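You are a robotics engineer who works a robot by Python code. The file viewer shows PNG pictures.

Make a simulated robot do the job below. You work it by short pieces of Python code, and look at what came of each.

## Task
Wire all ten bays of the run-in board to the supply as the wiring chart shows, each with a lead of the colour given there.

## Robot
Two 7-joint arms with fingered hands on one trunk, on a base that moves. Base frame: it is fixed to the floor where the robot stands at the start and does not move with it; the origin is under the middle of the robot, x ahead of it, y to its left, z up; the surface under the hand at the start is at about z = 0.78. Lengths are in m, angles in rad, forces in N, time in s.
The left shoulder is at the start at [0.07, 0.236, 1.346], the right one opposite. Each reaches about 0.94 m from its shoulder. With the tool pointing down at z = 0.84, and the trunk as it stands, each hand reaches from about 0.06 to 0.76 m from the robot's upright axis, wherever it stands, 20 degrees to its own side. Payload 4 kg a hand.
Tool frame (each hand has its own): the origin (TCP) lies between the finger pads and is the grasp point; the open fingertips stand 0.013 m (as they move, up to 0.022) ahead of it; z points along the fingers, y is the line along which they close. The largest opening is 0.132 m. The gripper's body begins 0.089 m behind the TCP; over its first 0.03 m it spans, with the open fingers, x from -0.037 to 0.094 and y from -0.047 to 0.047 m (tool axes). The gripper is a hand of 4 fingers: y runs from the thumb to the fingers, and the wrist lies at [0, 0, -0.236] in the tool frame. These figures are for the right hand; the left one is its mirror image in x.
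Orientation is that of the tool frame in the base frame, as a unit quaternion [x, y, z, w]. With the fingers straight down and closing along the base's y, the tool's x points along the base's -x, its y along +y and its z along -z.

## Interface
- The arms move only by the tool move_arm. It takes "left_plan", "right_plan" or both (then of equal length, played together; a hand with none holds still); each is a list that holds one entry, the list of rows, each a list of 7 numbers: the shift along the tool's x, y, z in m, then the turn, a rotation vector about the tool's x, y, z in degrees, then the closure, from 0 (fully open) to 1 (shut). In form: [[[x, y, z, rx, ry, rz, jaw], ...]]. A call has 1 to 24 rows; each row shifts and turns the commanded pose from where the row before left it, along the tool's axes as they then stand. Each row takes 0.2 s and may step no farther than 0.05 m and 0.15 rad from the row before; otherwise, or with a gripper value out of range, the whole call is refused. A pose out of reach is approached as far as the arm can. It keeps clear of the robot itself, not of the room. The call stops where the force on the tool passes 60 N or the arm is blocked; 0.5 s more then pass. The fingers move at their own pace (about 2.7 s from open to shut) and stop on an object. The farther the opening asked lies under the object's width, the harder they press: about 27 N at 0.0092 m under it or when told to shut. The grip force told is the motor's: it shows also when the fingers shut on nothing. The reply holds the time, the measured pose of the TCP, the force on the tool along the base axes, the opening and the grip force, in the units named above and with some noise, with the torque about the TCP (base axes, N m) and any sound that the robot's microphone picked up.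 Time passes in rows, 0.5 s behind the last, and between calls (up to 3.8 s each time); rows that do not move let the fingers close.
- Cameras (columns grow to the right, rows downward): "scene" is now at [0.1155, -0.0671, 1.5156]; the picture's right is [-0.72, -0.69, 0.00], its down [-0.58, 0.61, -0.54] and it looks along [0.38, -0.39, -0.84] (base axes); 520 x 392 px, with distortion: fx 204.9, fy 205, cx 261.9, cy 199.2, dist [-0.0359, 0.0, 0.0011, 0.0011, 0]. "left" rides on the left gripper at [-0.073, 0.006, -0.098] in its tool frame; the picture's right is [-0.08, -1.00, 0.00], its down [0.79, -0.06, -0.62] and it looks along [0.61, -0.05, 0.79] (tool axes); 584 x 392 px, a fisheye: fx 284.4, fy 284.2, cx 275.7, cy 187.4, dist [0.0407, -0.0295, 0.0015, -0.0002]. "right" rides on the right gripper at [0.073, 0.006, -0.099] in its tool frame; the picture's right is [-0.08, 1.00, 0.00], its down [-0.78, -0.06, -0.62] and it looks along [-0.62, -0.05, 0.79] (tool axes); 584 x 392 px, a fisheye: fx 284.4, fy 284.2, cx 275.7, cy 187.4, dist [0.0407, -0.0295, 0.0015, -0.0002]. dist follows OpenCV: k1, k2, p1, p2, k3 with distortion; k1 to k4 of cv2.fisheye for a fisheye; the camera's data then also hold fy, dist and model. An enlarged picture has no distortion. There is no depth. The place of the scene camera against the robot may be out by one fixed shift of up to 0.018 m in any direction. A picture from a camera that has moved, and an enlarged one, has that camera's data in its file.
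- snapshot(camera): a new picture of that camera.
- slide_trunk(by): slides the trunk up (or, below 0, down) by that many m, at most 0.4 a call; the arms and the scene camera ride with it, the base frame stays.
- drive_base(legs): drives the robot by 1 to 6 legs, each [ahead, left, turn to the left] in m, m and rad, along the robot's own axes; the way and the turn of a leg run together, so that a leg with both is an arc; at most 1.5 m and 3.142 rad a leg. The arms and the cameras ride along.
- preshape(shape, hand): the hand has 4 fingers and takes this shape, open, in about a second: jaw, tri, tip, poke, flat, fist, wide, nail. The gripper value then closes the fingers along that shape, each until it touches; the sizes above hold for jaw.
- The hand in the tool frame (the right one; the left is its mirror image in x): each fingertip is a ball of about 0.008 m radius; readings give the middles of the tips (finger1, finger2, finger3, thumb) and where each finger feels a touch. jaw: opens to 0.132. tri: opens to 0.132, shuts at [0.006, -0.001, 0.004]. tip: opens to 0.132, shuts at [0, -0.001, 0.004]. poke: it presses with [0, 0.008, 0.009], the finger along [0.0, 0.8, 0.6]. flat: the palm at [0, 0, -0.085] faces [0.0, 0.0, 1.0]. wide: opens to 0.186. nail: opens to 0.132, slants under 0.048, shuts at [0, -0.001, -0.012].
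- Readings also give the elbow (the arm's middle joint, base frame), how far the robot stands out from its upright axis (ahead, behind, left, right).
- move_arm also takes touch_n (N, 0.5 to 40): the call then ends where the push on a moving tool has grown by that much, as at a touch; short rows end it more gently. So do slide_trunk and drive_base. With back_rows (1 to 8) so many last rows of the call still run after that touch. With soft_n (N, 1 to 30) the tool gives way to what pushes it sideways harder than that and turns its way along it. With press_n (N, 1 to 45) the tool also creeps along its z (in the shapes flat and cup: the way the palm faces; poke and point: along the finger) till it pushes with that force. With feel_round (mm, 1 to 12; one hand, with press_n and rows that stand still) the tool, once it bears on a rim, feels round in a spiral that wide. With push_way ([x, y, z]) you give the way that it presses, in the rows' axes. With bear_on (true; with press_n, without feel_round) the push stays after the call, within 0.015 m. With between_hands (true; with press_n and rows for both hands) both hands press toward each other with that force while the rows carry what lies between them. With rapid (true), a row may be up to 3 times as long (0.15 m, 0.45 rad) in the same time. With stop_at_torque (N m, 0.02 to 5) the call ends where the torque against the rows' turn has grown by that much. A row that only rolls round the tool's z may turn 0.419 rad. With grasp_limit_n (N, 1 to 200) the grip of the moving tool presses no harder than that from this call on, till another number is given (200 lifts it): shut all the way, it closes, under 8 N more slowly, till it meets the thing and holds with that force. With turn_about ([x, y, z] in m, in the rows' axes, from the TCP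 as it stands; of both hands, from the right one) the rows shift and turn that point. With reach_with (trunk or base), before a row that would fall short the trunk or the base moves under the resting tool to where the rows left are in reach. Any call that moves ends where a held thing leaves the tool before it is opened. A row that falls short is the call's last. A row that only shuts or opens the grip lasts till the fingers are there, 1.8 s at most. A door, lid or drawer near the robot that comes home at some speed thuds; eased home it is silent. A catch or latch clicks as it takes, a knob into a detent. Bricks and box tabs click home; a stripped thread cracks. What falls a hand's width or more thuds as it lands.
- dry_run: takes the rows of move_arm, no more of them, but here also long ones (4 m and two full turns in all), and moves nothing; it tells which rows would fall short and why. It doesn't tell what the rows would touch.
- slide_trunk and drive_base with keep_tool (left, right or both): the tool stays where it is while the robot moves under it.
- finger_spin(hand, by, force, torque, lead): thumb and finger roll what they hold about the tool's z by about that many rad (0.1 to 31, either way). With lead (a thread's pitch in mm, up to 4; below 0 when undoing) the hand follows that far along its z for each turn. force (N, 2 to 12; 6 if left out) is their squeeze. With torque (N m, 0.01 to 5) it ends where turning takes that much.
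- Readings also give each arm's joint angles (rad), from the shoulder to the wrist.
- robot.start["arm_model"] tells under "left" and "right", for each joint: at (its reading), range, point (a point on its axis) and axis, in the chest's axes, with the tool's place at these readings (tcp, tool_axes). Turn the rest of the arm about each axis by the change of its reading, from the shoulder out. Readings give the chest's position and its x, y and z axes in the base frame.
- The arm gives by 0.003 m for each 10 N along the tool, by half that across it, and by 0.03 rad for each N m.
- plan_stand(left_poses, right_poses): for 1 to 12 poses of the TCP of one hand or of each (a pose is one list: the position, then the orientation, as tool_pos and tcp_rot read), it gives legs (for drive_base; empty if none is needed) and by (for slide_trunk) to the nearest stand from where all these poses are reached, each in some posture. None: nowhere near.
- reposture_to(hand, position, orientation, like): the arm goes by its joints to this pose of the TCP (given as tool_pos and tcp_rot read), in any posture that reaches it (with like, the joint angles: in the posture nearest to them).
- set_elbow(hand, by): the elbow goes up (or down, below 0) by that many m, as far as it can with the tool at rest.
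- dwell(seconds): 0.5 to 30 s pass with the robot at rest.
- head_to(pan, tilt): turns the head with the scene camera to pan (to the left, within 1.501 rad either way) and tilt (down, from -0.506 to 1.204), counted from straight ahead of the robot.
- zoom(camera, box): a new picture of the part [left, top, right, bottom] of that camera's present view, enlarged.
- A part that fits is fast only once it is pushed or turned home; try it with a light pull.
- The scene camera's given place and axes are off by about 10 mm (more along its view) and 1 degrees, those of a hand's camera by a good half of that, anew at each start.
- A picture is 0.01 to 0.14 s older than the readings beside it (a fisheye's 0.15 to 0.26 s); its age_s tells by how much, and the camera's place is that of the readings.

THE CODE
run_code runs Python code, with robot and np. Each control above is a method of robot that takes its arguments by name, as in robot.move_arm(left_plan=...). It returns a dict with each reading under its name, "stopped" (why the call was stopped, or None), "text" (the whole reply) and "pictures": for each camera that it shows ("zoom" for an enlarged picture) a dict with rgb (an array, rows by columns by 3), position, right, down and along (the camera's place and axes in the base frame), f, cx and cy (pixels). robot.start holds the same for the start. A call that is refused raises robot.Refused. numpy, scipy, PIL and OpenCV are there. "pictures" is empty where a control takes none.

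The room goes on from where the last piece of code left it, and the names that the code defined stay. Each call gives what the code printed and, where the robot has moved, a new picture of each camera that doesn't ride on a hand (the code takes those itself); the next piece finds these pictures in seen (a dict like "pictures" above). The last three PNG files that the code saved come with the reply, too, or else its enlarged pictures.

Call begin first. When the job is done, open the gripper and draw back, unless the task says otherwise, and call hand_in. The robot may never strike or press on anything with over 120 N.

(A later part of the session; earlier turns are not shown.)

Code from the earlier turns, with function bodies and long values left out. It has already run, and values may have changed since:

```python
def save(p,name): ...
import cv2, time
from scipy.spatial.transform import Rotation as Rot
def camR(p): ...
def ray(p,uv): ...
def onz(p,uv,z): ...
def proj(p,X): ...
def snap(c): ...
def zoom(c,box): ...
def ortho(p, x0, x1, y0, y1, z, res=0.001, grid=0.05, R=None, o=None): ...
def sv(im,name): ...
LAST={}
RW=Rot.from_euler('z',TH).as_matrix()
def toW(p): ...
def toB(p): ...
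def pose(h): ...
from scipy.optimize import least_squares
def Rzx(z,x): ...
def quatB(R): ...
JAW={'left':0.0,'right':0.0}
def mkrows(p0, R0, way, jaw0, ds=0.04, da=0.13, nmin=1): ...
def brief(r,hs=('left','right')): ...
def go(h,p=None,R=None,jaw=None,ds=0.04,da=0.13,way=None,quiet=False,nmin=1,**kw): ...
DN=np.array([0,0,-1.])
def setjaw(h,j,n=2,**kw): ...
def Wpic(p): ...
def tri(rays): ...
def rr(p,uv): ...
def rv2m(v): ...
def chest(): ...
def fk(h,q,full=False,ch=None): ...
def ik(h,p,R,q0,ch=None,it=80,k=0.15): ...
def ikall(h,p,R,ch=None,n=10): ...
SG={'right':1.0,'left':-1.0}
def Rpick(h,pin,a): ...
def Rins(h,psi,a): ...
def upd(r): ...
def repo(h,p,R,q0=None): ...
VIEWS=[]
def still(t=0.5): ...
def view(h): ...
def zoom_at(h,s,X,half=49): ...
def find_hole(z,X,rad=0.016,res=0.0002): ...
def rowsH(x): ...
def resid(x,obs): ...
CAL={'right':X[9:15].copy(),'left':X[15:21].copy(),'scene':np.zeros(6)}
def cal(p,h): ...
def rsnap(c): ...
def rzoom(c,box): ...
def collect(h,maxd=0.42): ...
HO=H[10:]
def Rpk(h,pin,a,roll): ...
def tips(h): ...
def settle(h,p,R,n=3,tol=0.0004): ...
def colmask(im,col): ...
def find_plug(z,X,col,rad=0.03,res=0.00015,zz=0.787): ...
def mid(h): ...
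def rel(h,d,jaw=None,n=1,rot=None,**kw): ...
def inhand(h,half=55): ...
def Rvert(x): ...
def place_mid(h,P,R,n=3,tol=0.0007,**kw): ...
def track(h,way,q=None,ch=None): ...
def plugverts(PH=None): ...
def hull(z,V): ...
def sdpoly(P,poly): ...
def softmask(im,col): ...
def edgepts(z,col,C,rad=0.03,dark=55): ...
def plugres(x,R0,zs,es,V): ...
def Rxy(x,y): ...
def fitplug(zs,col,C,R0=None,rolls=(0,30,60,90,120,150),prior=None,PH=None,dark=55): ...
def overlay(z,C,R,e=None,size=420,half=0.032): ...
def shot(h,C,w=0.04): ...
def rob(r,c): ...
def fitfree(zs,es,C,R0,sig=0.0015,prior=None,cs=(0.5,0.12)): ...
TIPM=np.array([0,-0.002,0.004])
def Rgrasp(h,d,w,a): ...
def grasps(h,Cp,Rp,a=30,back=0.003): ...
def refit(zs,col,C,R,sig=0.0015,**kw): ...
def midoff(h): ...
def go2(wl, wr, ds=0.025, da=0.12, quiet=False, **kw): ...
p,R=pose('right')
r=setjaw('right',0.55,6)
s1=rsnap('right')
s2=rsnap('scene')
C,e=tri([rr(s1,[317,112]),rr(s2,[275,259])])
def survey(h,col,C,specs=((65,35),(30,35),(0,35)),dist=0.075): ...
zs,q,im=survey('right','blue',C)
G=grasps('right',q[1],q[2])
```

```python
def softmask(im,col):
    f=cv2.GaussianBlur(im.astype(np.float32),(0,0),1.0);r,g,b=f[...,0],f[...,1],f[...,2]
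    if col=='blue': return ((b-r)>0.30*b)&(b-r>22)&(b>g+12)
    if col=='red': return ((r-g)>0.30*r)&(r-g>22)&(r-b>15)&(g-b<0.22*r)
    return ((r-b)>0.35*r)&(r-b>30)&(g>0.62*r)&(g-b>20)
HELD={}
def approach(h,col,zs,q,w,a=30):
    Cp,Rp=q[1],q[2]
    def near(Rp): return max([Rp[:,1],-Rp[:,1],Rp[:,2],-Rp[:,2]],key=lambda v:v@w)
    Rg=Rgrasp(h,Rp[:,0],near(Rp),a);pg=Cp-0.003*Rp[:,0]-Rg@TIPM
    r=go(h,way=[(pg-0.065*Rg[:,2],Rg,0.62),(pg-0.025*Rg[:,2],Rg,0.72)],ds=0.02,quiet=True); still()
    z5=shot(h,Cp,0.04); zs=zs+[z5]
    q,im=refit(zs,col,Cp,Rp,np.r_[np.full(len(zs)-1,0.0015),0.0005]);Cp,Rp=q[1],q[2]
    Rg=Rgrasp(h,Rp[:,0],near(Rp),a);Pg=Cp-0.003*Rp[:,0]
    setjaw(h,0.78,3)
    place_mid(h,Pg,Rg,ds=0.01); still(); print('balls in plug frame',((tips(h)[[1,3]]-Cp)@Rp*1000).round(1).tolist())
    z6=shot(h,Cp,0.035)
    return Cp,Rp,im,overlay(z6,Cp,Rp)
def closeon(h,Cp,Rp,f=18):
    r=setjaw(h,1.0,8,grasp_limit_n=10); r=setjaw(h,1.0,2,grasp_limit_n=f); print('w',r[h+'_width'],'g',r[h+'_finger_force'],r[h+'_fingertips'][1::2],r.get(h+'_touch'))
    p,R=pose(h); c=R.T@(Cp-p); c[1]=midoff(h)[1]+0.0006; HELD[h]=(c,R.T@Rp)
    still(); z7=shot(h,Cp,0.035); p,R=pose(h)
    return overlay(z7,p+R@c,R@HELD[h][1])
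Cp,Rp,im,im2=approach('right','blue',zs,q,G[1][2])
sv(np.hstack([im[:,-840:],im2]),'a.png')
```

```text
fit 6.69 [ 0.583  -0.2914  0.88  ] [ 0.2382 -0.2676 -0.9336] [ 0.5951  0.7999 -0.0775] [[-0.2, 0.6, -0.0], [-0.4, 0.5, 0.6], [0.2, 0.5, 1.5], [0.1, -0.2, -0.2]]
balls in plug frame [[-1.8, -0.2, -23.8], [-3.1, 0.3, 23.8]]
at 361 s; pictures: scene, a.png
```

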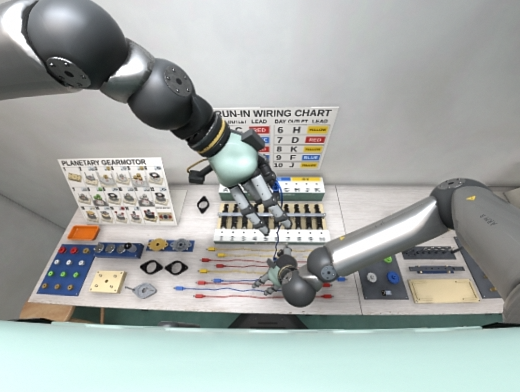

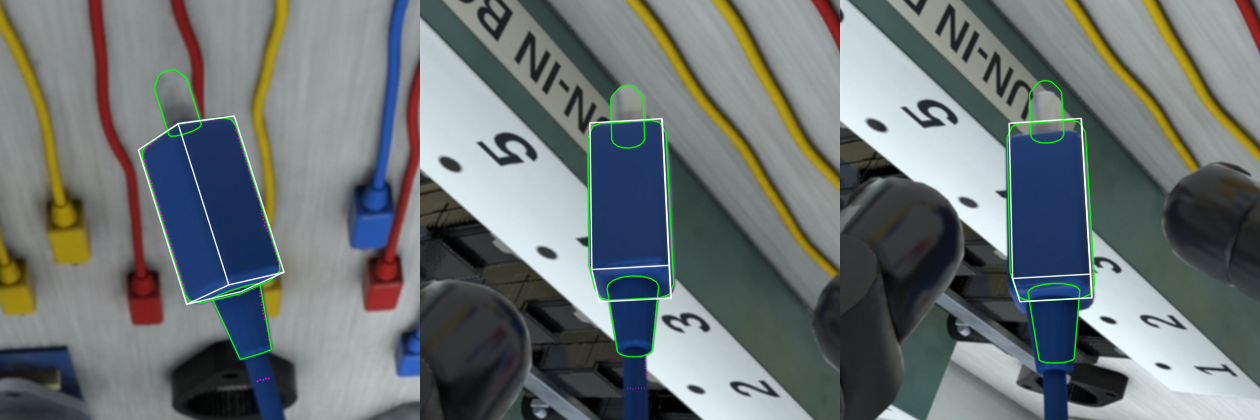

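```python
def priorfn(C0,R0,sp=0.002,sr=0.05):
    return lambda C,R: np.r_[(C-C0)/sp*0.4,Rot.from_matrix(R0.T@R).as_rotvec()/sr*0.4]
def lastlook(h,col,Cp,Rp,sp=0.0015,sr=0.04):
    still(); z=shot(h,Cp,0.035); e=edgepts(z,col,Cp)
    q=fitfree([z],[e],Cp,Rp,1e-5,prior=priorfn(Cp,Rp,sp,sr),cs=(1.5,0.4,0.12))
    print('shift (plug frame)',((q[1]-Cp)@Rp*1000).round(1),'rot',np.degrees(Rot.from_matrix(Rp.T@q[2]).as_rotvec()).round(1),'cost',round(q[0],2))
    return q[1],q[2],overlay(z,q[1],q[2],e)
Cp,Rp,im1=lastlook('right','blue',Cp,Rp)
place_mid('right',Cp-0.0035*Rp[:,0],pose('right')[1],ds=0.01);print(((tips('right')[[1,3]]-Cp)@Rp*1000).round(1).tolist())
im2=closeon('right',Cp,Rp)
sv(np.hstack([im1,im2]),'a.png')
```

```text
shift (plug frame) [-1.7  0.4  0.3] rot [-0.   0.4 -1.1] cost 2.24
[[-2.5, -1.3, -23.3], [-4.2, -0.7, 24.3]]
w 0.007 g 17.5 [[-0.0004, 0.0103, 0.0046], [-0.0001, -0.0125, 0.0034]] [None, [0.0004, 0.0062, 0.0049], None, [-0.0001, -0.006, 0.0036]]
at 368 s; pictures: scene, a.png
```

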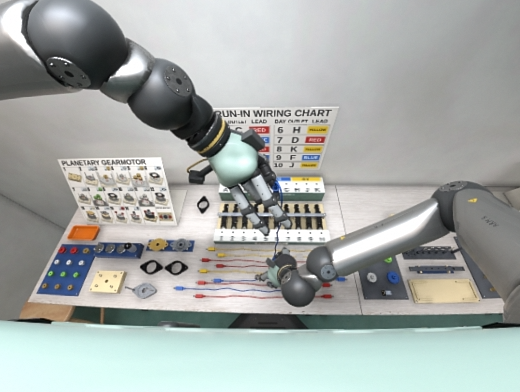

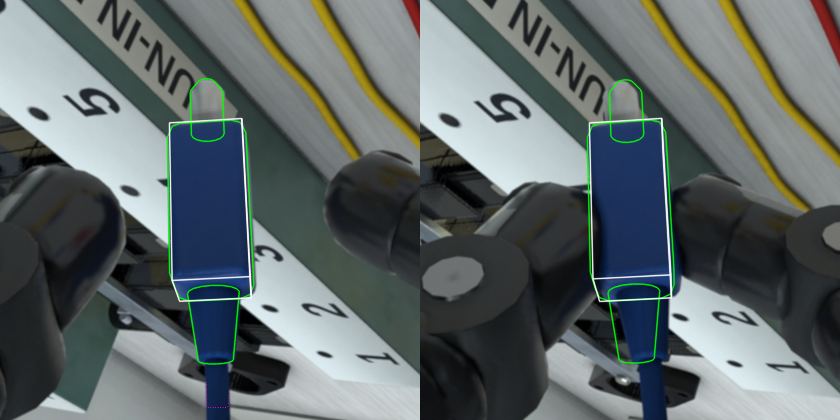

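```python
def nominal(h,a=30):
    a=np.radians(a);d=np.array([SG[h]*np.sin(a),0,np.cos(a)]);return midoff(h)+[0,0.0006,0]+0.003*d,Rxy(d,[0,1,0])
HELD['left']=nominal('left')
r=go2([([0.66,-0.17,1.12],Rins('left',20,30),None),([0.84,-0.22,1.0],Rins('left',45,30),None)],[([0.62,-0.40,0.95],Rins('right',30,30),None),([0.70,-0.44,0.96],Rins('right',35,30),None)],ds=0.02)
still()
def heldW(h):
    p,R=pose(h);return p+R@HELD[h][0],R@HELD[h][1]
def measure_held(h,col,other=None,sp=0.001,sr=0.06):
    still(); C,Rp=heldW(h); zs=[shot(h,C,0.035)]
    if other: zs.append(shot(other,C,0.04))
    es=[edgepts(z,col,C) for z in zs]
    p,R=pose(h); pin0=p+R@midoff(h); loc=Rp.T@(pin0-C)
    def pr(C2,R2): return np.r_[(C2+R2@loc-pin0)/sp*0.4,Rot.from_matrix(Rp.T@R2).as_rotvec()/sr*0.4]
    q=fitfree(zs,es,C,Rp,np.array([1e-5,0.0012][:len(zs)]),prior=pr,cs=(1.5,0.4,0.12))
    HELD[h]=(R.T@(q[1]-p),R.T@q[2]); d=HELD[h][1][:,0]
    print(h,'held c',HELD[h][0]*1000,'a=%.1f yaw=%.1f'%(np.degrees(np.arctan2(SG[h]*d[0],d[2])),np.degrees(np.arcsin(d[1]))),'pinch in plug',(q[2].T@(pin0-q[1])*1000).round(1),'cost %.2f'%q[0],(np.array(q[3])*1000).round(1).tolist())
    return np.hstack([overlay(z,q[1]+o,q[2],e) for z,e,o in zip(zs,es,q[3])])
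a=measure_held('left','blue');b=measure_held('right','blue')
sv(np.hstack([a,b]),'a.png')
s1=rsnap('left');s2=rsnap('right');sv(cv2.resize(np.hstack([s1['rgb'],s2['rgb']]),None,fx=1.5,fy=1.5),'b.png')
```

```text
t=372.3 stop=None
  left p=[ 0.8391 -0.2201  0.9989] z=[ 0.361 -0.347 -0.866] x=[ 0.61  -0.614  0.5  ] F=[-0.3 -0.4 -0.3] w=0.0072 g=17.8
  right p=[ 0.6994 -0.4405  0.9566] z=[ 0.287  0.417 -0.862] x=[-0.496 -0.706 -0.506] F=[-0.3 -0.5 -0.9] w=0.0070 g=18.4
  left joints allow a turn about the tool's z of: [3.491, -3.665] | right joints allow a turn about the tool's z of: [3.316, -2.793]
left held c [0.3671 0.2123 5.1814] a=29.5 yaw=-2.5 pinch in plug [-0.8 -0.9  1. ] cost 2.85 [[0.0, -0.0, 0.0]]
right held c [1.8559 1.2906 7.378 ] a=32.1 yaw=-3.5 pinch in plug [-3.8 -0.   2.6] cost 2.90 [[-0.0, 0.0, 0.0]]
at 374 s; pictures: scene, a.png, b.png
```

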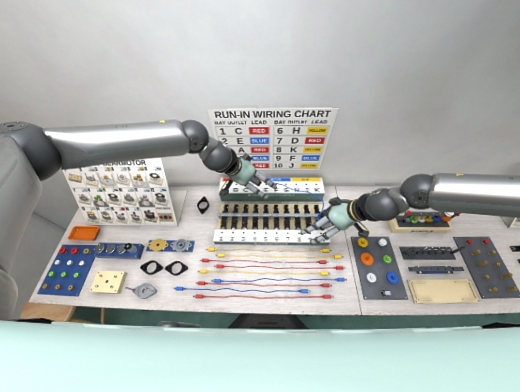

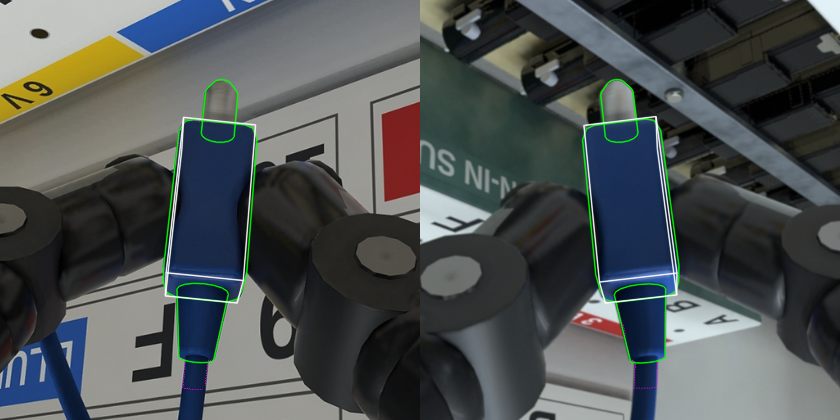

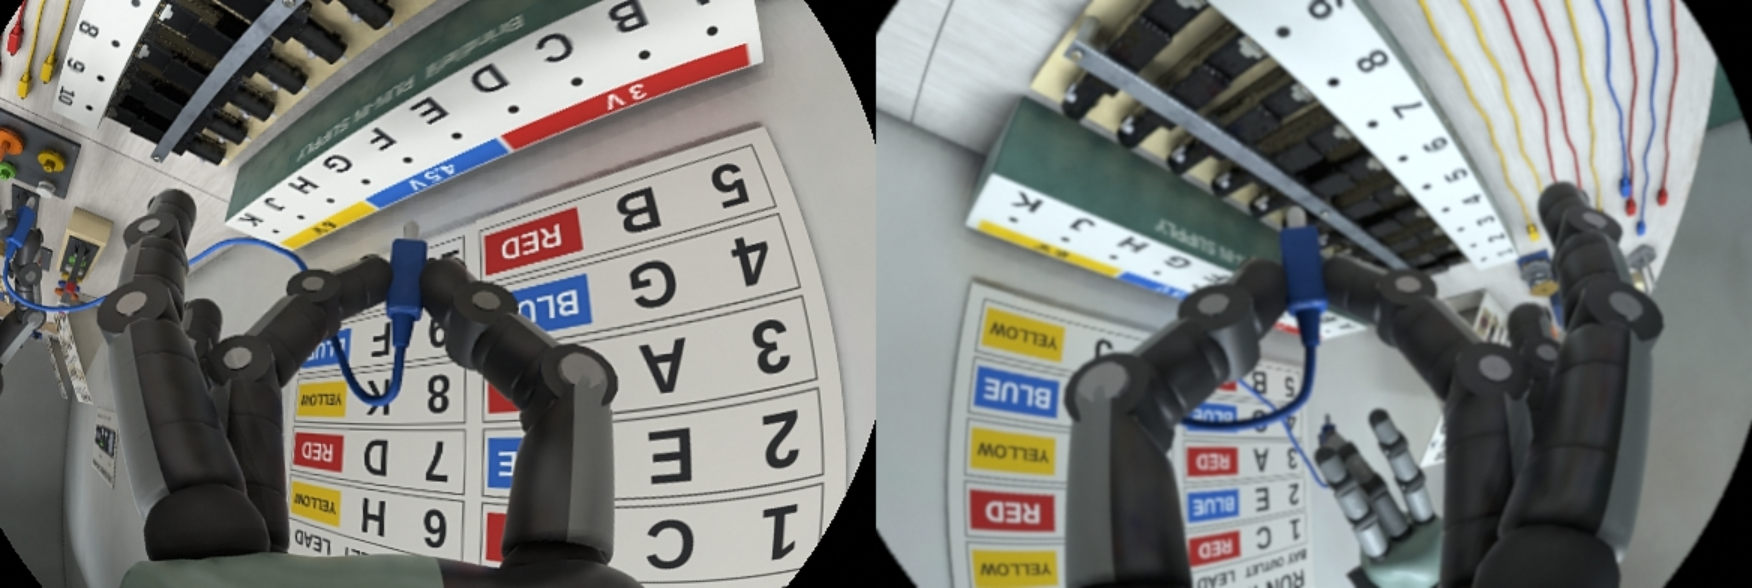

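```python
TIPL=0.0222
def Rfor(h,psi):
    d=HELD[h][1][:,0]; R=Rins(h,psi,30); v=np.cross(R@d,DN); ang=np.arcsin(np.linalg.norm(v))
    return rv2m(v/(np.linalg.norm(v)+1e-12)*ang)@R
def pintip(h): C,Rp=heldW(h); return C+TIPL*Rp[:,0]
def pfor(h,T,R): return np.array(T)-R@(HELD[h][0]+TIPL*HELD[h][1][:,0])
def holecorr(z,Hs):
    # shift camera so that seen holes match the model
    for Hx in Hs:
        u=proj(z,Hx)[0]
        if not((u>25).all() and u[0]<z['rgb'].shape[1]-25 and u[1]<z['rgb'].shape[0]-25): continue
        b,im=find_hole(z,Hx,0.011,0.00012)
        if b is None: continue
        d=b[0]-z['position'];d/=np.linalg.norm(d);e=Hx-b[0];e=e-(e@d)*d
        z2=dict(z);z2['position']=z['position']+e;return z2,e
    return z,None
def relpose(h,col,Hx,cams,Hs=None):
    still(); C,Rp=heldW(h); zs=[];sig=[];txt=''
    for c in cams:
        z=shot(c,(C+Hx)/2,0.045); z2,e=holecorr(z,[Hx] if Hs is None else Hs); txt+=' %s hole %s'%(c,None if e is None else (e*1000).round(1))
        zs.append(z2);sig.append(0.0002 if e is not None else 0.0015)
    es=[edgepts(z,col,C) for z in zs]
    keep=[i for i,e in enumerate(es) if e is not None and len(e['pts'])>25]
    q=fitfree([zs[i] for i in keep],[es[i] for i in keep],C,Rp,np.array(sig)[keep],prior=priorfn(C,Rp,0.0015,0.03),cs=(1.5,0.4,0.12))
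    T=q[1]+TIPL*q[2][:,0]
    print(txt,'| tip-hole seen',((T-Hx)*1000).round(1),'by readings',((pintip(h)-Hx)*1000).round(1),'axis',q[2][:,0].round(3),'cost %.1f'%q[0])
    ims=[]
    for i,z in enumerate(zs):
        z3=dict(z);im=z['rgb'].copy()
        t=np.linspace(0,6.28,30);cv2.polylines(im,[(proj(z,Hx+0.0033*np.c_[np.cos(t),np.sin(t),0*t])*16).astype(np.int32)],True,(255,0,0),1,cv2.LINE_AA,4);z3['rgb']=im
        ims.append(overlay(z3,q[1],q[2],es[i],half=0.045))
    return T-Hx,q,np.hstack(ims)
R=Rfor('left',45)
r=go2([(pfor('left',HO[4]+[0,0,0.04],R),R,None),(pfor('left',HO[4]+[0,0,0.010],R),R,None)],[([0.74,-0.44,0.95],Rins('right',35,30),None),None],ds=0.015)
d,q,im=relpose('left','blue',HO[4],['left','right']); sv(im,'a.png')
save(rsnap('right'),'b.png')
```

```text
t=377.2 stop=None
  left p=[ 0.9225 -0.2589  0.887 ] z=[ 0.314 -0.372 -0.873] x=[ 0.634 -0.603  0.485] F=[-0.9 -0.2  0.5] w=0.0072 g=18.2
  right p=[ 0.7398 -0.4397  0.9523] z=[ 0.284  0.411 -0.866] x=[-0.496 -0.71  -0.5  ] F=[ 0.4 -0.6 -0.1] w=0.0070 g=18.1
  left joints allow a turn about the tool's z of: [3.491, -4.887] | right joints allow a turn about the tool's z of: [3.316, -2.967]
 left hole None right hole None | tip-hole seen [-2.2  0.4  7.7] by readings [-1.1 -0.4  8.3] axis [-0.011  0.003 -1.   ] cost 23.4
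at 378 s; pictures: scene, a.png, b.png
```

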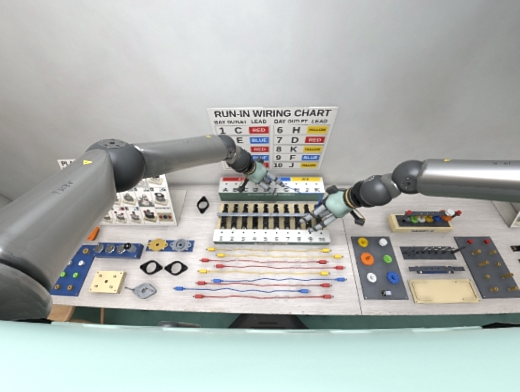

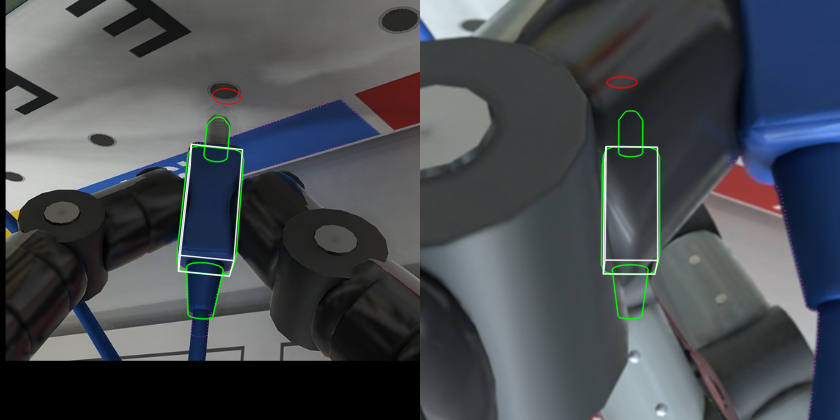

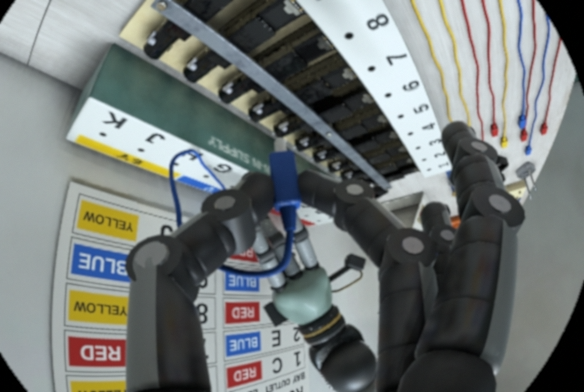

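```python
def find_hole(z,X,rad=0.011,res=0.00012):
    im=ortho(z,X[0]-rad,X[0]+rad,X[1]-rad,X[1]+rad,X[2],res,None)
    g=cv2.GaussianBlur(im.astype(np.float32).mean(2),(0,0),1.5); n=g.shape[0]
    # matched ring search: dark disc, bright surround
    best=None
    r=int(0.0033/res);k=int(0.0052/res);yy,xx=np.mgrid[-k:k+1,-k:k+1];rr_=np.hypot(xx,yy)
    inner=(rr_<r*0.95)&(rr_>r*0.45);outer=(rr_>r*1.15)&(rr_<=k)
    K=(outer/outer.sum()-inner/inner.sum()).astype(np.float32)
    lg=np.log(g+8);sc=cv2.filter2D(lg,-1,K,borderType=cv2.BORDER_REPLICATE);sc[:k//2]=sc[-k//2:]=-9;sc[:,:k//2]=sc[:,-k//2:]=-9
    y,x=np.unravel_index(sc.argmax(),sc.shape)
    if sc.max()<0.2: return None,im
    # radial edges
    pts=[];rs=np.arange(0.0020,0.0048,0.00005)/res
    for t in np.linspace(0,2*np.pi,60,endpoint=False):
        pr=cv2.remap(g,(x+rs*np.cos(t)).astype(np.float32)[None],(y+rs*np.sin(t)).astype(np.float32)[None],cv2.INTER_LINEAR,borderMode=cv2.BORDER_REPLICATE)[0]
        lo,hi=pr[:6].min(),np.median(pr[-10:])
        if hi<lo*1.25+3: continue
        i=np.argmax(pr>(lo+hi)/2); pts.append([x+rs[i]*np.cos(t),y+rs[i]*np.sin(t)])
    if len(pts)<25: return None,im
    pts=np.array(pts);s=least_squares(lambda c:np.hypot(*(pts-c[:2]).T)-c[2],[x,y,r],loss='cauchy',f_scale=1.5)
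    if np.median(np.abs(s.fun))*res>0.00025 or not 0.0026<s.x[2]*res<0.004: return None,im
    return (np.array([X[0]+rad-s.x[1]*res,X[1]+rad-s.x[0]*res,X[2]]),2*s.x[2]*res),im
def ringov(z,Hx,C,Rp,half=0.035,size=520):
    z3=dict(z);im=np.clip(z['rgb'].astype(float)*1.5,0,255).astype(np.uint8) if z['rgb'].mean()<100 else z['rgb'].copy()
    t=np.linspace(0,6.28,30);cv2.polylines(im,[(proj(z,Hx+0.0033*np.c_[np.cos(t),np.sin(t),0*t])*16).astype(np.int32)],True,(255,0,0),1,cv2.LINE_AA,4);z3['rgb']=im
    return overlay(z3,C,Rp,None,size,half)
def ownlook(h,Hx):
    still(); C,Rp=heldW(h); z=shot(h,(C+Hx)/2,0.035)
    b,_=find_hole(z,Hx); e=np.zeros(3)
    if b is not None:
        d=b[0]-z['position'];d/=np.linalg.norm(d);e=b[0]-Hx;e=e-(e@d)*d
    print('hole corr',None if b is None else (e*1000).round(1),'tip-hole',((pintip(h)-Hx-e)*1000).round(1),'axis',Rp[:,0].round(3))
    return Hx+e,ringov(z,Hx+e,C,Rp)
r=go('right',[0.78,-0.47,0.99],Rins('right',30,50),ds=0.02)
Hc,im=ownlook('left',HO[4])
C,Rp=heldW('left');z=shot('right',(C+HO[4])/2,0.04);z2,e=holecorr(z,[HO[4]]);print(e)
sv(np.hstack([im,ringov(z2,HO[4],C-(Hc-HO[4]),Rp)]),'a.png');save(rsnap('right'),'b.png')
```

```text
t=379.1 stop=None
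  right p=[ 0.7801 -0.4713  0.9904] z=[ 0.393  0.66  -0.64 ] x=[-0.323 -0.552 -0.768] F=[-0.4  0.5 -1. ] w=0.0070 g=17.7
  right joints allow a turn about the tool's z of: [3.665, -2.618]
hole corr [-1.  -0.2 -0.9] tip-hole [-0.1 -0.2  9.2] axis [-0.008  0.006 -1.   ]
[-0.0009  0.0003 -0.0005]
at 380 s; pictures: scene, a.png, b.png
```

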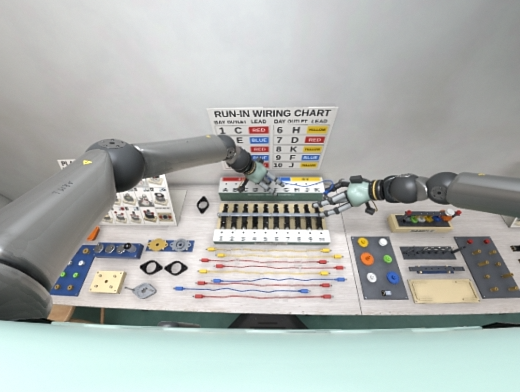

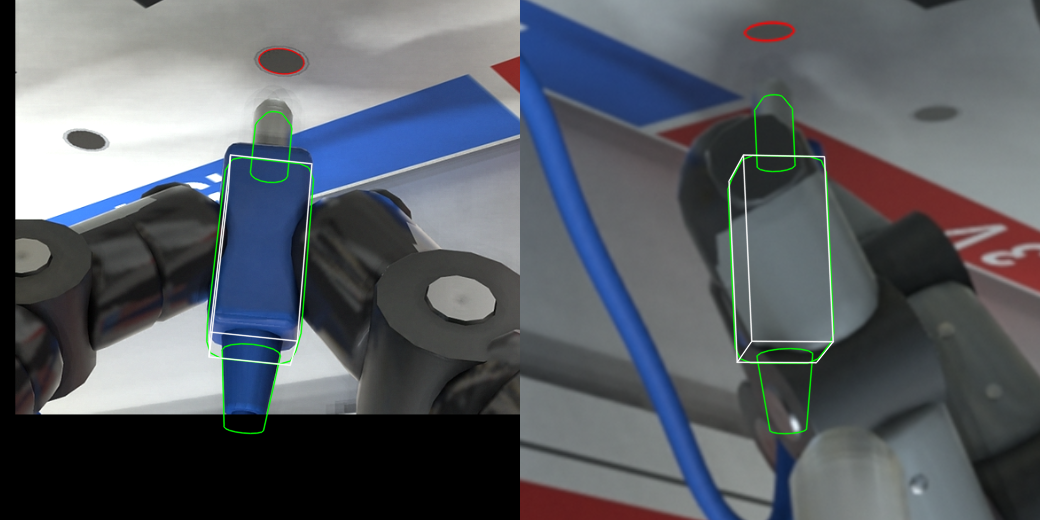

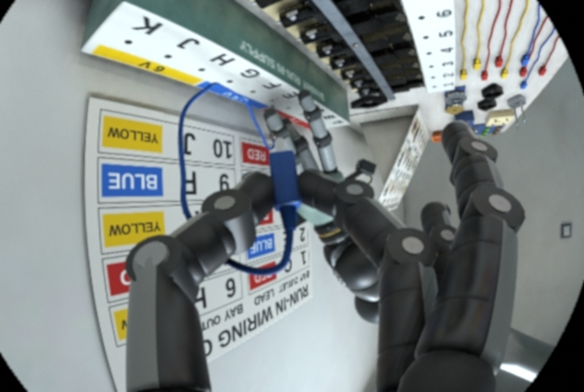

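```python
for v in VIEWS[16:30]:
    p,R=v['tool'];o,Rc=v['raw'];print(v['hand'],(R.T@(o-p)*1000).round(2),(R.T@Rc[:,2]).round(4))
p,R=pose('left');s=rsnap('left');o,Rc=s['raw'];print('now',(R.T@(o-p)*1000).round(2),(R.T@Rc[:,2]).round(4))
C,Rp=heldW('left')
ims=[overlay(shot('left',c,0.035),C,Rp) for c in (C,C+[0,0,-0.012],C+[0,0,0.006])]
sv(np.hstack(ims),'a.png'); print(LAST['left_fingertips'],LAST.get('left_touch'))
```

```text
left [-74.53   5.61 -97.73] [ 0.6152 -0.0467  0.7871]
left [-72.85   6.98 -98.9 ] [ 0.6142 -0.0478  0.7877]
left [-73.88   3.69 -98.62] [ 0.6155 -0.0474  0.7867]
left [-73.77   2.42 -98.65] [ 0.6152 -0.0454  0.787 ]
left [-74.08   4.02 -97.66] [ 0.6174 -0.0493  0.7851]
left [-72.93   3.68 -98.38] [ 0.6153 -0.0474  0.7869]
left [-73.09   5.52 -98.01] [ 0.615  -0.0491  0.787 ]
right [ 74.27   6.37 -97.28] [-0.6152 -0.0508  0.7867]
right [ 74.53   5.09 -99.89] [-0.6159 -0.0471  0.7865]
right [ 73.96   4.01 -98.76] [-0.6151 -0.0486  0.7869]
right [ 73.36   5.44 -97.81] [-0.6149 -0.047   0.7873]
right [ 73.01   5.45 -98.03] [-0.6134 -0.0476  0.7884]
right [ 73.87   3.93 -98.01] [-0.6133 -0.0472  0.7885]
right [  74.55    5.65 -100.31] [-0.6141 -0.0504  0.7876]
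now [-75.36   4.9  -98.91] [ 0.6167 -0.0489  0.7857]
[[-0.0228, 0.0774, 0.0043], [0.0001, 0.0108, 0.0048], [0.0235, 0.079, 0.0039], [-0.0003, -0.0122, 0.0031]] [None, [0.0003, 0.0057, 0.0041], None, [-0.0004, -0.0063, 0.0037]]
at 380 s; pictures: a.png
```

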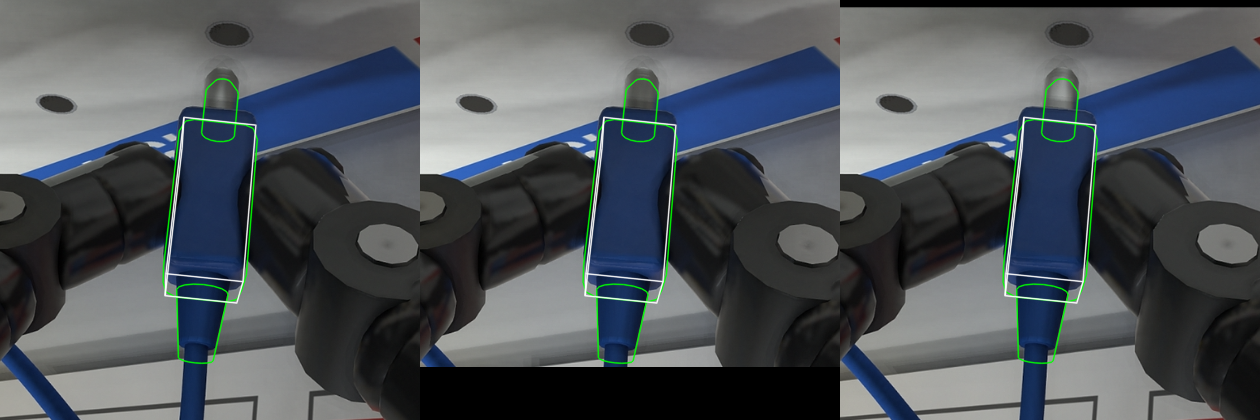

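```python
rec=[]
p0,R0=pose('right');cum=np.zeros(3)
for k,d in enumerate([[0,0,0],[.001,0,0],[.001,0,0],[0,.001,0],[0,.001,0],[0,0,.001],[0,0,.001],[-.002,0,0],[0,-.002,0],[0,0,-.002]]):
    if k: rel('right',d)
    cum=cum+d; still(); z=shot('right',HO[8],0.03); b,_=find_hole(z,HO[8])
    dd=b[0]-z['position'];dd/=np.linalg.norm(dd);dc=dd@camR(z)
    rec.append((cum.copy(),pose('right')[0],z['position'],fk('right',LAST['right_joint angles'])[0],dc*np.linalg.norm(HO[8]-z['position']),b[0],z['along']))
Rc=camR(z)
for t in rec: print((t[0]*1000).round(1),'tool',((t[1]-rec[0][1]-t[0])*1000).round(1),'cam',((t[2]-rec[0][2]-t[0])*1000).round(1),'fk',((t[3]-rec[0][3]-t[0])*1000).round(1),'img',((-(t[4]-rec[0][4])-t[0]@Rc)*1000).round(2)[:2],'along',((t[6]-rec[0][6])*1000).round(1))
```

```text
[0. 0. 0.] tool [0. 0. 0.] cam [0. 0. 0.] fk [0. 0. 0.] img [-0. -0.] along [0. 0. 0.]
[1. 0. 0.] tool [1.5 0.4 0.9] cam [-0.5  0.6 -0.2] fk [-0.5 -0.4 -0.9] img [-0.08  0.02] along [-0.7  0.3 -0.9]
[2. 0. 0.] tool [ 0.1 -0.3  0.7] cam [-0.4 -0.5 -0.4] fk [ 0.  -1.2 -1.6] img [-0.06  0.09] along [-0.8  0.4  0. ]
[2. 1. 0.] tool [1.2 1.9 0.2] cam [-0.5  0.8  0.8] fk [-0.2 -0.5 -0.3] img [-0.12  0.86] along [-0.3  0.1 -1.7]
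[2. 2. 0.] tool [ 0.6  0.5 -0.2] cam [-0.8 -0.1 -1.2] fk [-0.9  0.4 -0.7] img [ 0.45 -0.41] along [-1.1  0.6 -1.4]
[2. 2. 1.] tool [1.  0.8 0. ] cam [-0.6  0.6 -1. ] fk [-0.4 -0.9 -1.2] img [ 0.26 -0.68] along [-1.9  1.  -1.4]
[2. 2. 2.] tool [0.6 0.5 1. ] cam [ 0.  -0.3  0.5] fk [-0.9 -0.4 -0.3] img [0.23 0.43] along [-0.5  0.2 -1.7]
[0. 2. 2.] tool [1.8 1.3 1. ] cam [-0.6 -1.3 -1. ] fk [-0.5 -0.9 -0.6] img [0.25 0.39] along [-0.6  0.4 -0.1]
[0. 0. 2.] tool [ 1.   0.5 -0.7] cam [-0.4 -0.1 -0.8] fk [-0.3 -0.3 -0.9] img [0.37 0.25] along [ 0.8 -0.6 -0.2]
[0. 0. 0.] tool [0.8 0.7 0.6] cam [-1.1  1.8 -0.3] fk [ 0.1 -0.1 -0.2] img [0.12 0.61] along [ 0.  -0.   0.6]
at 389 s; pictures: scene, 757_zoom.png, 761_zoom.png, 765_zoom.png
```

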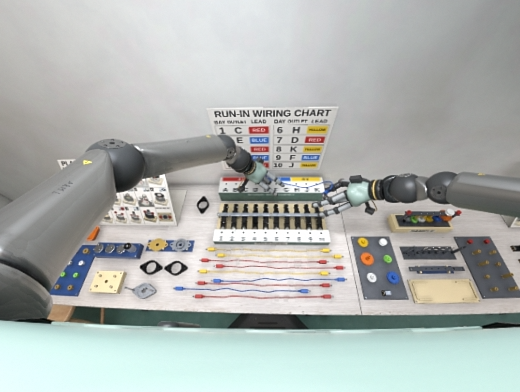

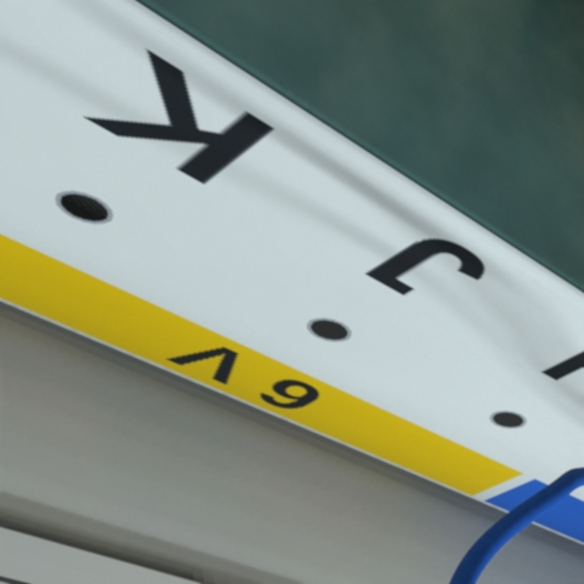

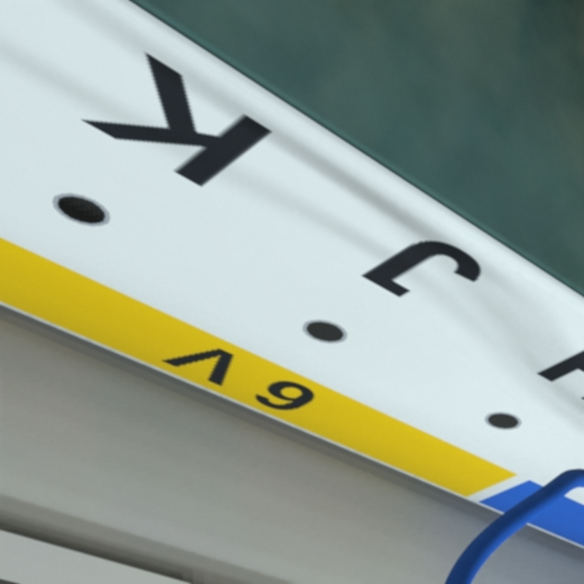

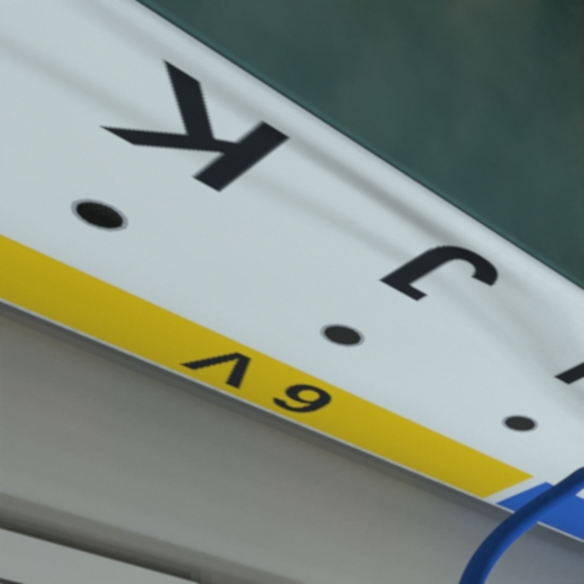

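```python
CT={}
for h in('left','right'):
    vs=[v for v in VIEWS if v['hand']==h]
    ps=[v['tool'][1].T@((v['raw'][0] if 'raw' in v else v['position'])-v['tool'][0]) for v in vs]
    Rs=[v['tool'][1].T@(v['raw'][1] if 'raw' in v else camR(v)) for v in vs]
    CT[h]=(np.mean(ps,0),Rot.from_matrix(np.array(Rs)).mean().as_matrix()); print(h,CT[h][0],np.std(ps,0))
FUSED={}
def upd(r):
    if 'time_s' in r:
        LAST.update({k:v for k,v in r.items() if k!='pictures'}); FUSED.clear()
        for h in('left','right'): LAST[h+'_touch']=r.get(h+'_touch')
    return r
def rawpose(h): return toW(LAST[h+'_tool_pos']), RW.T@Rot.from_quat(LAST[h+'_tcp_rot']).as_matrix()
def pose(h): return FUSED[h] if h in FUSED else rawpose(h)
def cal(p,h):
    q=dict(p);Rc=camR(p);o=np.array(p['position']);c=CAL[h];q['raw']=(o,Rc)
    if h!='scene':
        if h not in FUSED:
            Rt=Rot.from_matrix(Rc@CT[h][1].T).as_matrix();p1,R1=rawpose(h)
            Rt=Rt@rv2m(0.2*Rot.from_matrix(Rt.T@R1).as_rotvec());FUSED[h]=(0.5*(o-Rt@CT[h][0])+0.5*p1,Rt)
        pt,Rt=FUSED[h];o=pt+Rt@CT[h][0];Rc=Rt@CT[h][1]
    q['position']=o+Rc@c[:3];R2=Rc@rv2m(c[3:6]);q['right'],q['down'],q['along']=R2.T
    return q
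def look(h,t=0.5): still(t); return rsnap(h)
def colscore(f,col):
    r,g,b=f[...,0],f[...,1],f[...,2]
    if col=='blue': return (b-r)/(b+10)
    if col=='red': return (r-g)/(r+10)
    return (np.minimum(r,g*1.25)-b)/(r+10)
def trackpts(z,col,C,R,rng=0.002):
    V=plugverts();Hs=[hull(z,v@R.T+C) for v in V];s=z['f']/((C-z['position'])@z['along'])
    f=cv2.GaussianBlur(z['rgb'].astype(np.float32),(0,0),1.2);H_,W_=f.shape[:2];pts=[]
    ts=np.arange(-rng*s,rng*s+1,0.5);k=max(3,int(0.0006*s*2))
    for hi in (0,1):
        Hh=Hs[hi];e=np.roll(Hh,-1,0)-Hh;L=np.linalg.norm(e,axis=1);cum=np.r_[0,np.cumsum(L)]
        for t in np.arange(0,cum[-1],0.0005*s):
            i=np.searchsorted(cum,t,'right')-1;P=Hh[i]+e[i]*(t-cum[i])/L[i];n=np.array([e[i][1],-e[i][0]])/L[i]
            if n@(P-Hh.mean(0))<0:n=-n
            if sdpoly(P[None],Hs[1-hi])[0]<0.0005*s or sdpoly(P[None],Hs[2])[0]<0.0003*s: continue
            Q=P+ts[:,None]*n
            if Q.min()<1 or Q[:,0].max()>W_-2 or Q[:,1].max()>H_-2: continue
            pr=cv2.remap(f,Q[:,0].astype(np.float32)[None],Q[:,1].astype(np.float32)[None],cv2.INTER_LINEAR)[0];cs=colscore(pr,col)
            lp=np.log(pr+15);g=np.linalg.norm(lp[4:]-lp[:-4],axis=1);idx=np.arange(2,len(ts)-2)
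            ci=cs[np.maximum(idx-k,0)];co=cs[np.minimum(idx+k,len(ts)-1)]
            g=g*(ci>0.25)*(1+2*np.clip(ci-co,0,0.5));j=g.argmax()
            if g[j]<0.15: continue
            out=pr[min(idx[j]+2*k,len(ts)-1)]
            if out.max()<50: continue
            pts.append(Q[idx[j]]-0.4*n)
    return dict(pts=np.array(pts).reshape(-1,2),s=s)
def trackfit(zs,col,C,R,prior,sig=None,rngs=(0.0025,0.001)):
    sig=np.full(len(zs),1e-5) if sig is None else np.array(sig);offs=[np.zeros(3)]*len(zs)
    for rg in rngs:
        es=[trackpts(z,col,C+o,R,rg) for z,o in zip(zs,offs)]
        q=fitfree(zs,es,C,R,sig,prior=prior,cs=(1.0,0.3,0.12) if rg>0.0015 else (0.3,0.1));C,R,offs=q[1],q[2],q[3]
    return q,es
def measure_held(h,col,sp=0.0012,sr=0.05,store=True):
    look(h); C,Rp=heldW(h); z=shot(h,C,0.033)
    p,R=pose(h); pin0=p+R@midoff(h); loc=Rp.T@(pin0-C)
    def pr(C2,R2): return np.r_[(C2+R2@loc-pin0)/sp*0.4,Rot.from_matrix(Rp.T@R2).as_rotvec()/sr*0.4]
    q,es=trackfit([z],col,C,Rp,pr)
    new=(R.T@(q[1]-p),R.T@q[2]); d=new[1][:,0]
    if store: HELD[h]=new
    print(h,'held c',(new[0]*1000).round(1),'a=%.1f yaw=%.1f'%(np.degrees(np.arctan2(SG[h]*d[0],d[2])),np.degrees(np.arcsin(d[1]))),'tip',((new[0]+TIPL*d)*1000).round(1),'pinch in plug',(q[2].T@(pin0-q[1])*1000).round(1),'cost %.2f n %d'%(q[0],len(es[0]['pts'])))
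    return overlay(z,q[1],q[2],es[0])
a=measure_held('left','blue');a=measure_held('left','blue');b=measure_held('right','blue');b=measure_held('right','blue')
Hc,im=ownlook('left',HO[4])
sv(np.hstack([a,b,cv2.resize(im,(420,420))]),'a.png')
```

```text
left [-0.0733  0.0049 -0.0981] [0.0009 0.0014 0.0009]
right [ 0.0739  0.0053 -0.0985] [0.0006 0.0009 0.001 ]
left held c [-0.2  0.4  6.3] a=28.7 yaw=-2.5 tip [-10.8  -0.5  25.8] pinch in plug [-2.  -1.2  1.1] cost 0.43 n 104
left held c [-0.   0.4  6.6] a=28.2 yaw=-2.5 tip [-10.5  -0.5  26.1] pinch in plug [-2.2 -1.3  1.3] cost 0.36 n 107
right held c [2.4 0.3 8.1] a=31.5 yaw=-3.5 tip [13.9 -1.1 27. ] pinch in plug [-4.8  0.1  1.7] cost 0.57 n 96
right held c [2.3 0.3 8.2] a=31.2 yaw=-3.7 tip [13.8 -1.1 27.2] pinch in plug [-4.8  0.   1.7] cost 0.51 n 104
hole corr [-0.8 -0.4 -0.5] tip-hole [-0.5 -0.1  7.4] axis [ 0.008 -0.015 -1.   ]
at 392 s; pictures: scene, a.png
```

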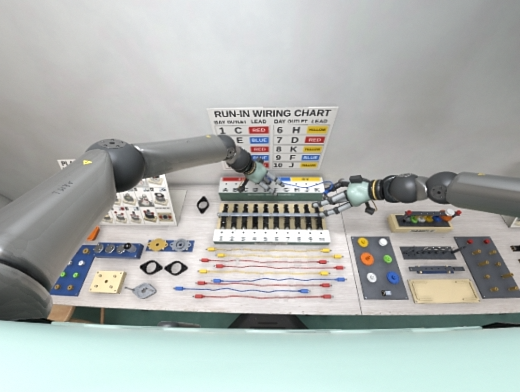

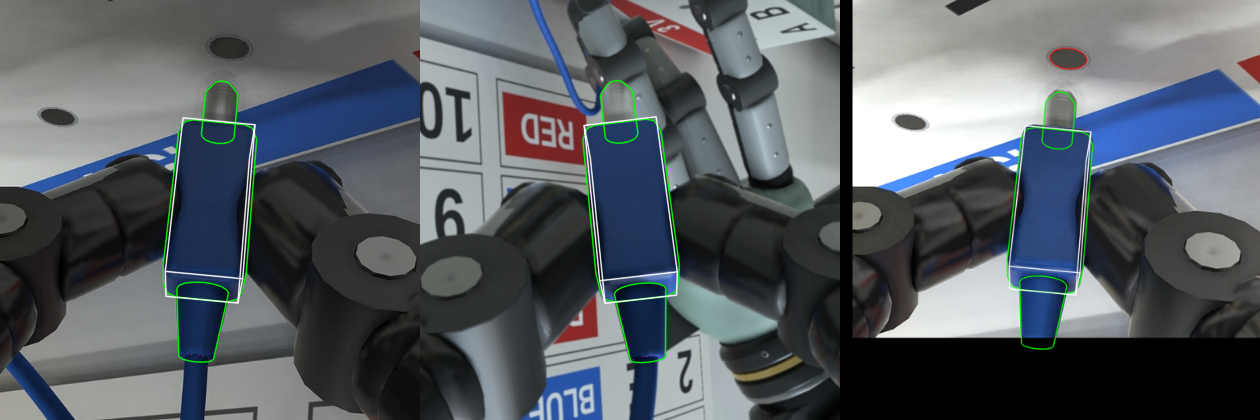

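```python
def ownlook(h,Hx):
    look(h); C,Rp=heldW(h); z=shot(h,(C+Hx)/2,0.038)
    b,_=find_hole(z,Hx); e=np.zeros(3)
    if b is not None:
        d=b[0]-z['position'];d/=np.linalg.norm(d);e=b[0]-Hx;e=e-(e@d)*d
    print('hole corr',None if b is None else (e*1000).round(1),'tip-hole',((pintip(h)-Hx-e)*1000).round(1),'axis',Rp[:,0].round(3),'F',toW(LAST[h+'_mean force']).round(1))
    return Hx+e,ringov(z,Hx+e,C,Rp)
d=Hc-pintip('left')
r=rel('left',[d[0],d[1],-0.004],n=2,touch_n=3); print(r['stopped'])
Hc,im1=ownlook('left',HO[4]); d=Hc-pintip('left')
r=rel('left',[d[0],d[1],0]); 
r=rel('left',[0,0,-0.010],n=10,touch_n=3); brief(r,['left'])
Hc2,im2=ownlook('left',HO[4])
sv(np.hstack([im1,im2]),'a.png')
```

```text
None
hole corr [-0.2 -0.3  0.1] tip-hole [ 0.4 -0.1  3.8] axis [ 0.008 -0.014 -1.   ] F [-0.4 -0.   0. ]
t=396.2 stop=stopped in row 9 (left hand): the force on the tool changed by as much as was asked; the commanded pose now lies on the row's line, as far along as the tool got
  left p=[ 0.9227 -0.2584  0.8787] z=[ 0.315 -0.37  -0.874] x=[ 0.634 -0.604  0.484] F=[0.7 1.2 0.1] w=0.0072 g=18.4
  left joints allow a turn about the tool's z of: [3.491, -4.887] | stopped in row 9 (left hand): the force on the tool changed by as much as was asked; the commanded pose now lies on the row's line, as far along as the tool got
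hole corr None tip-hole [-0.5 -0.1 -2.3] axis [ 0.008 -0.014 -1.   ] F [0.2 0.8 0. ]
at 397 s; pictures: scene, a.png
```

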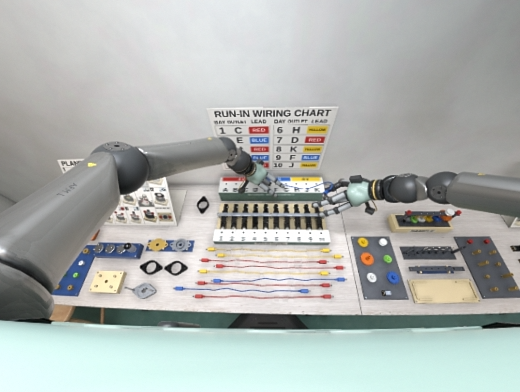

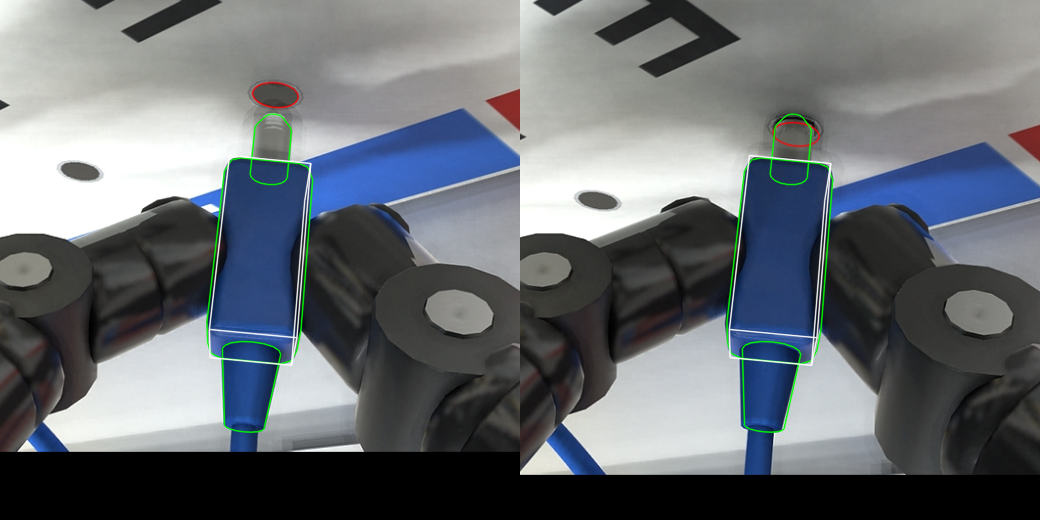

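```python
def F(h): return toW(LAST.get(h+'_mean force',LAST[h+'_wrist_force']))
for i in range(4):
    r=rel('left',[0,0,-0.0012]); look('left'); print(i,(pintip('left')-HO[4]).round(4)*1000,F('left').round(1),[l for l in r['text'].split('\n') if 'sound' in l or 'click' in l])
    if np.linalg.norm(F('left'))>8: break
im=measure_held('left','blue',store=False)
Hc2,im2=ownlook('left',HO[4]); sv(im2,'a.png')
```

```text
0 [-1.   0.1 -2.5] [0.5 0.4 2.5] []
1 [-1.1 -0.3 -2.7] [-0.1  0.8  3.3] []
2 [-0.8 -0.5 -2.9] [-0.2  0.7  4.6] []
3 [ 0.2 -1.  -4.5] [-0.5  0.6  6.4] []
left held c [0.  0.7 5.9] a=29.3 yaw=-3.1 tip [-10.8  -0.5  25.3] pinch in plug [-1.3 -1.1  1.2] cost 0.45 n 112
hole corr [-0.5 -0.2 -0.4] tip-hole [ 0.7 -0.8 -4.2] axis [ 0.009 -0.016 -1.   ] F [-0.6  0.6  6.4]
at 401 s; pictures: scene, a.png
```

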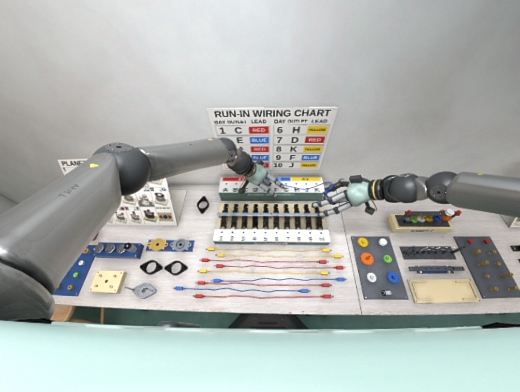

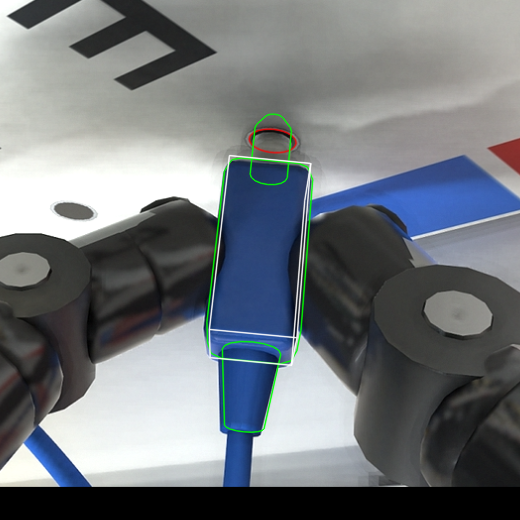

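```python
def extra(r): return [l for l in r['text'].split('\n') if not any(l.startswith(k) for k in ['time_s','left_','right_','left joints','right joints','trunk travel','robot x','stands out','chest ','head pan'])]
r=setjaw('left',1.0,2,grasp_limit_n=27); print(r['left_finger_force'],r['left_width'])
ims=[]
for i in range(8):
    r=rel('left',[0,0,-0.0012]); look('left'); print(i,(pintip('left')-HO[4]).round(4)*1000,F('left').round(1),extra(r),LAST['left_touch'])
    if np.linalg.norm(F('left'))>14: break
im=measure_held('left','blue',store=False)
Hc2,im2=ownlook('left',HO[4]); 
C,Rp=heldW('left');z=shot('right',HO[4]+[0,0,0.01],0.03)
sv(np.hstack([im2,cv2.resize(z['rgb'],(520,520))]),'a.png')
```

```text
26.8 0.007
0 [ 0.4 -1.5 -4.9] [-0.7  1.   7.2] [] [None, [-0.0001, 0.007, 0.0037], None, [-0.0007, -0.0056, 0.0032]]
1 [ 0.8 -1.7 -5.2] [-1.2  1.4  8.7] [] [None, [-0.0002, 0.0071, 0.0041], None, [0.001, -0.0043, 0.0024]]
2 [ 2.  -1.4 -6.3] [-0.9  1.7  8.5] [] [None, [0.0004, 0.0073, 0.0037], None, [-0.0002, -0.0049, 0.0026]]
3 [ 2.  -1.4 -6.6] [-0.3  1.9 10.2] [] [None, [0.0001, 0.0072, 0.0036], None, [0.0002, -0.005, 0.003]]
4 [ 1.5 -1.8 -6.8] [-0.5  1.6 12. ] [] [None, [-0.0003, 0.0073, 0.004], None, [0.0003, -0.005, 0.0035]]
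5 [-0.1 -0.  -9.9] [-0.4  1.3  8.3] ['heard: snap'] [None, [0.0002, 0.0075, 0.0042], None, [0.0002, -0.005, 0.0031]]
6 [ 0.8 -0.5 -9.5] [-1.7  1.4 10.2] [] [None, [0.0004, 0.007, 0.0048], None, [0.0, -0.0051, 0.0032]]
7 [ 1.2 -0.7 -9.8] [-2.3  1.8 10.7] [] [None, [-0.0005, 0.0072, 0.0037], None, [0.0002, -0.005, 0.0025]]
left held c [0.4 1.  5.4] a=29.2 yaw=-3.0 tip [-10.5  -0.1  24.8] pinch in plug [-1.3 -0.6  1.3] cost 0.54 n 105
hole corr [-2.  -0.9 -1.4] tip-hole [ 3.1  0.2 -8.3] axis [ 0.011 -0.019 -1.   ] F [-2.5  1.4 11. ]
at 411 s; pictures: scene, a.png
```

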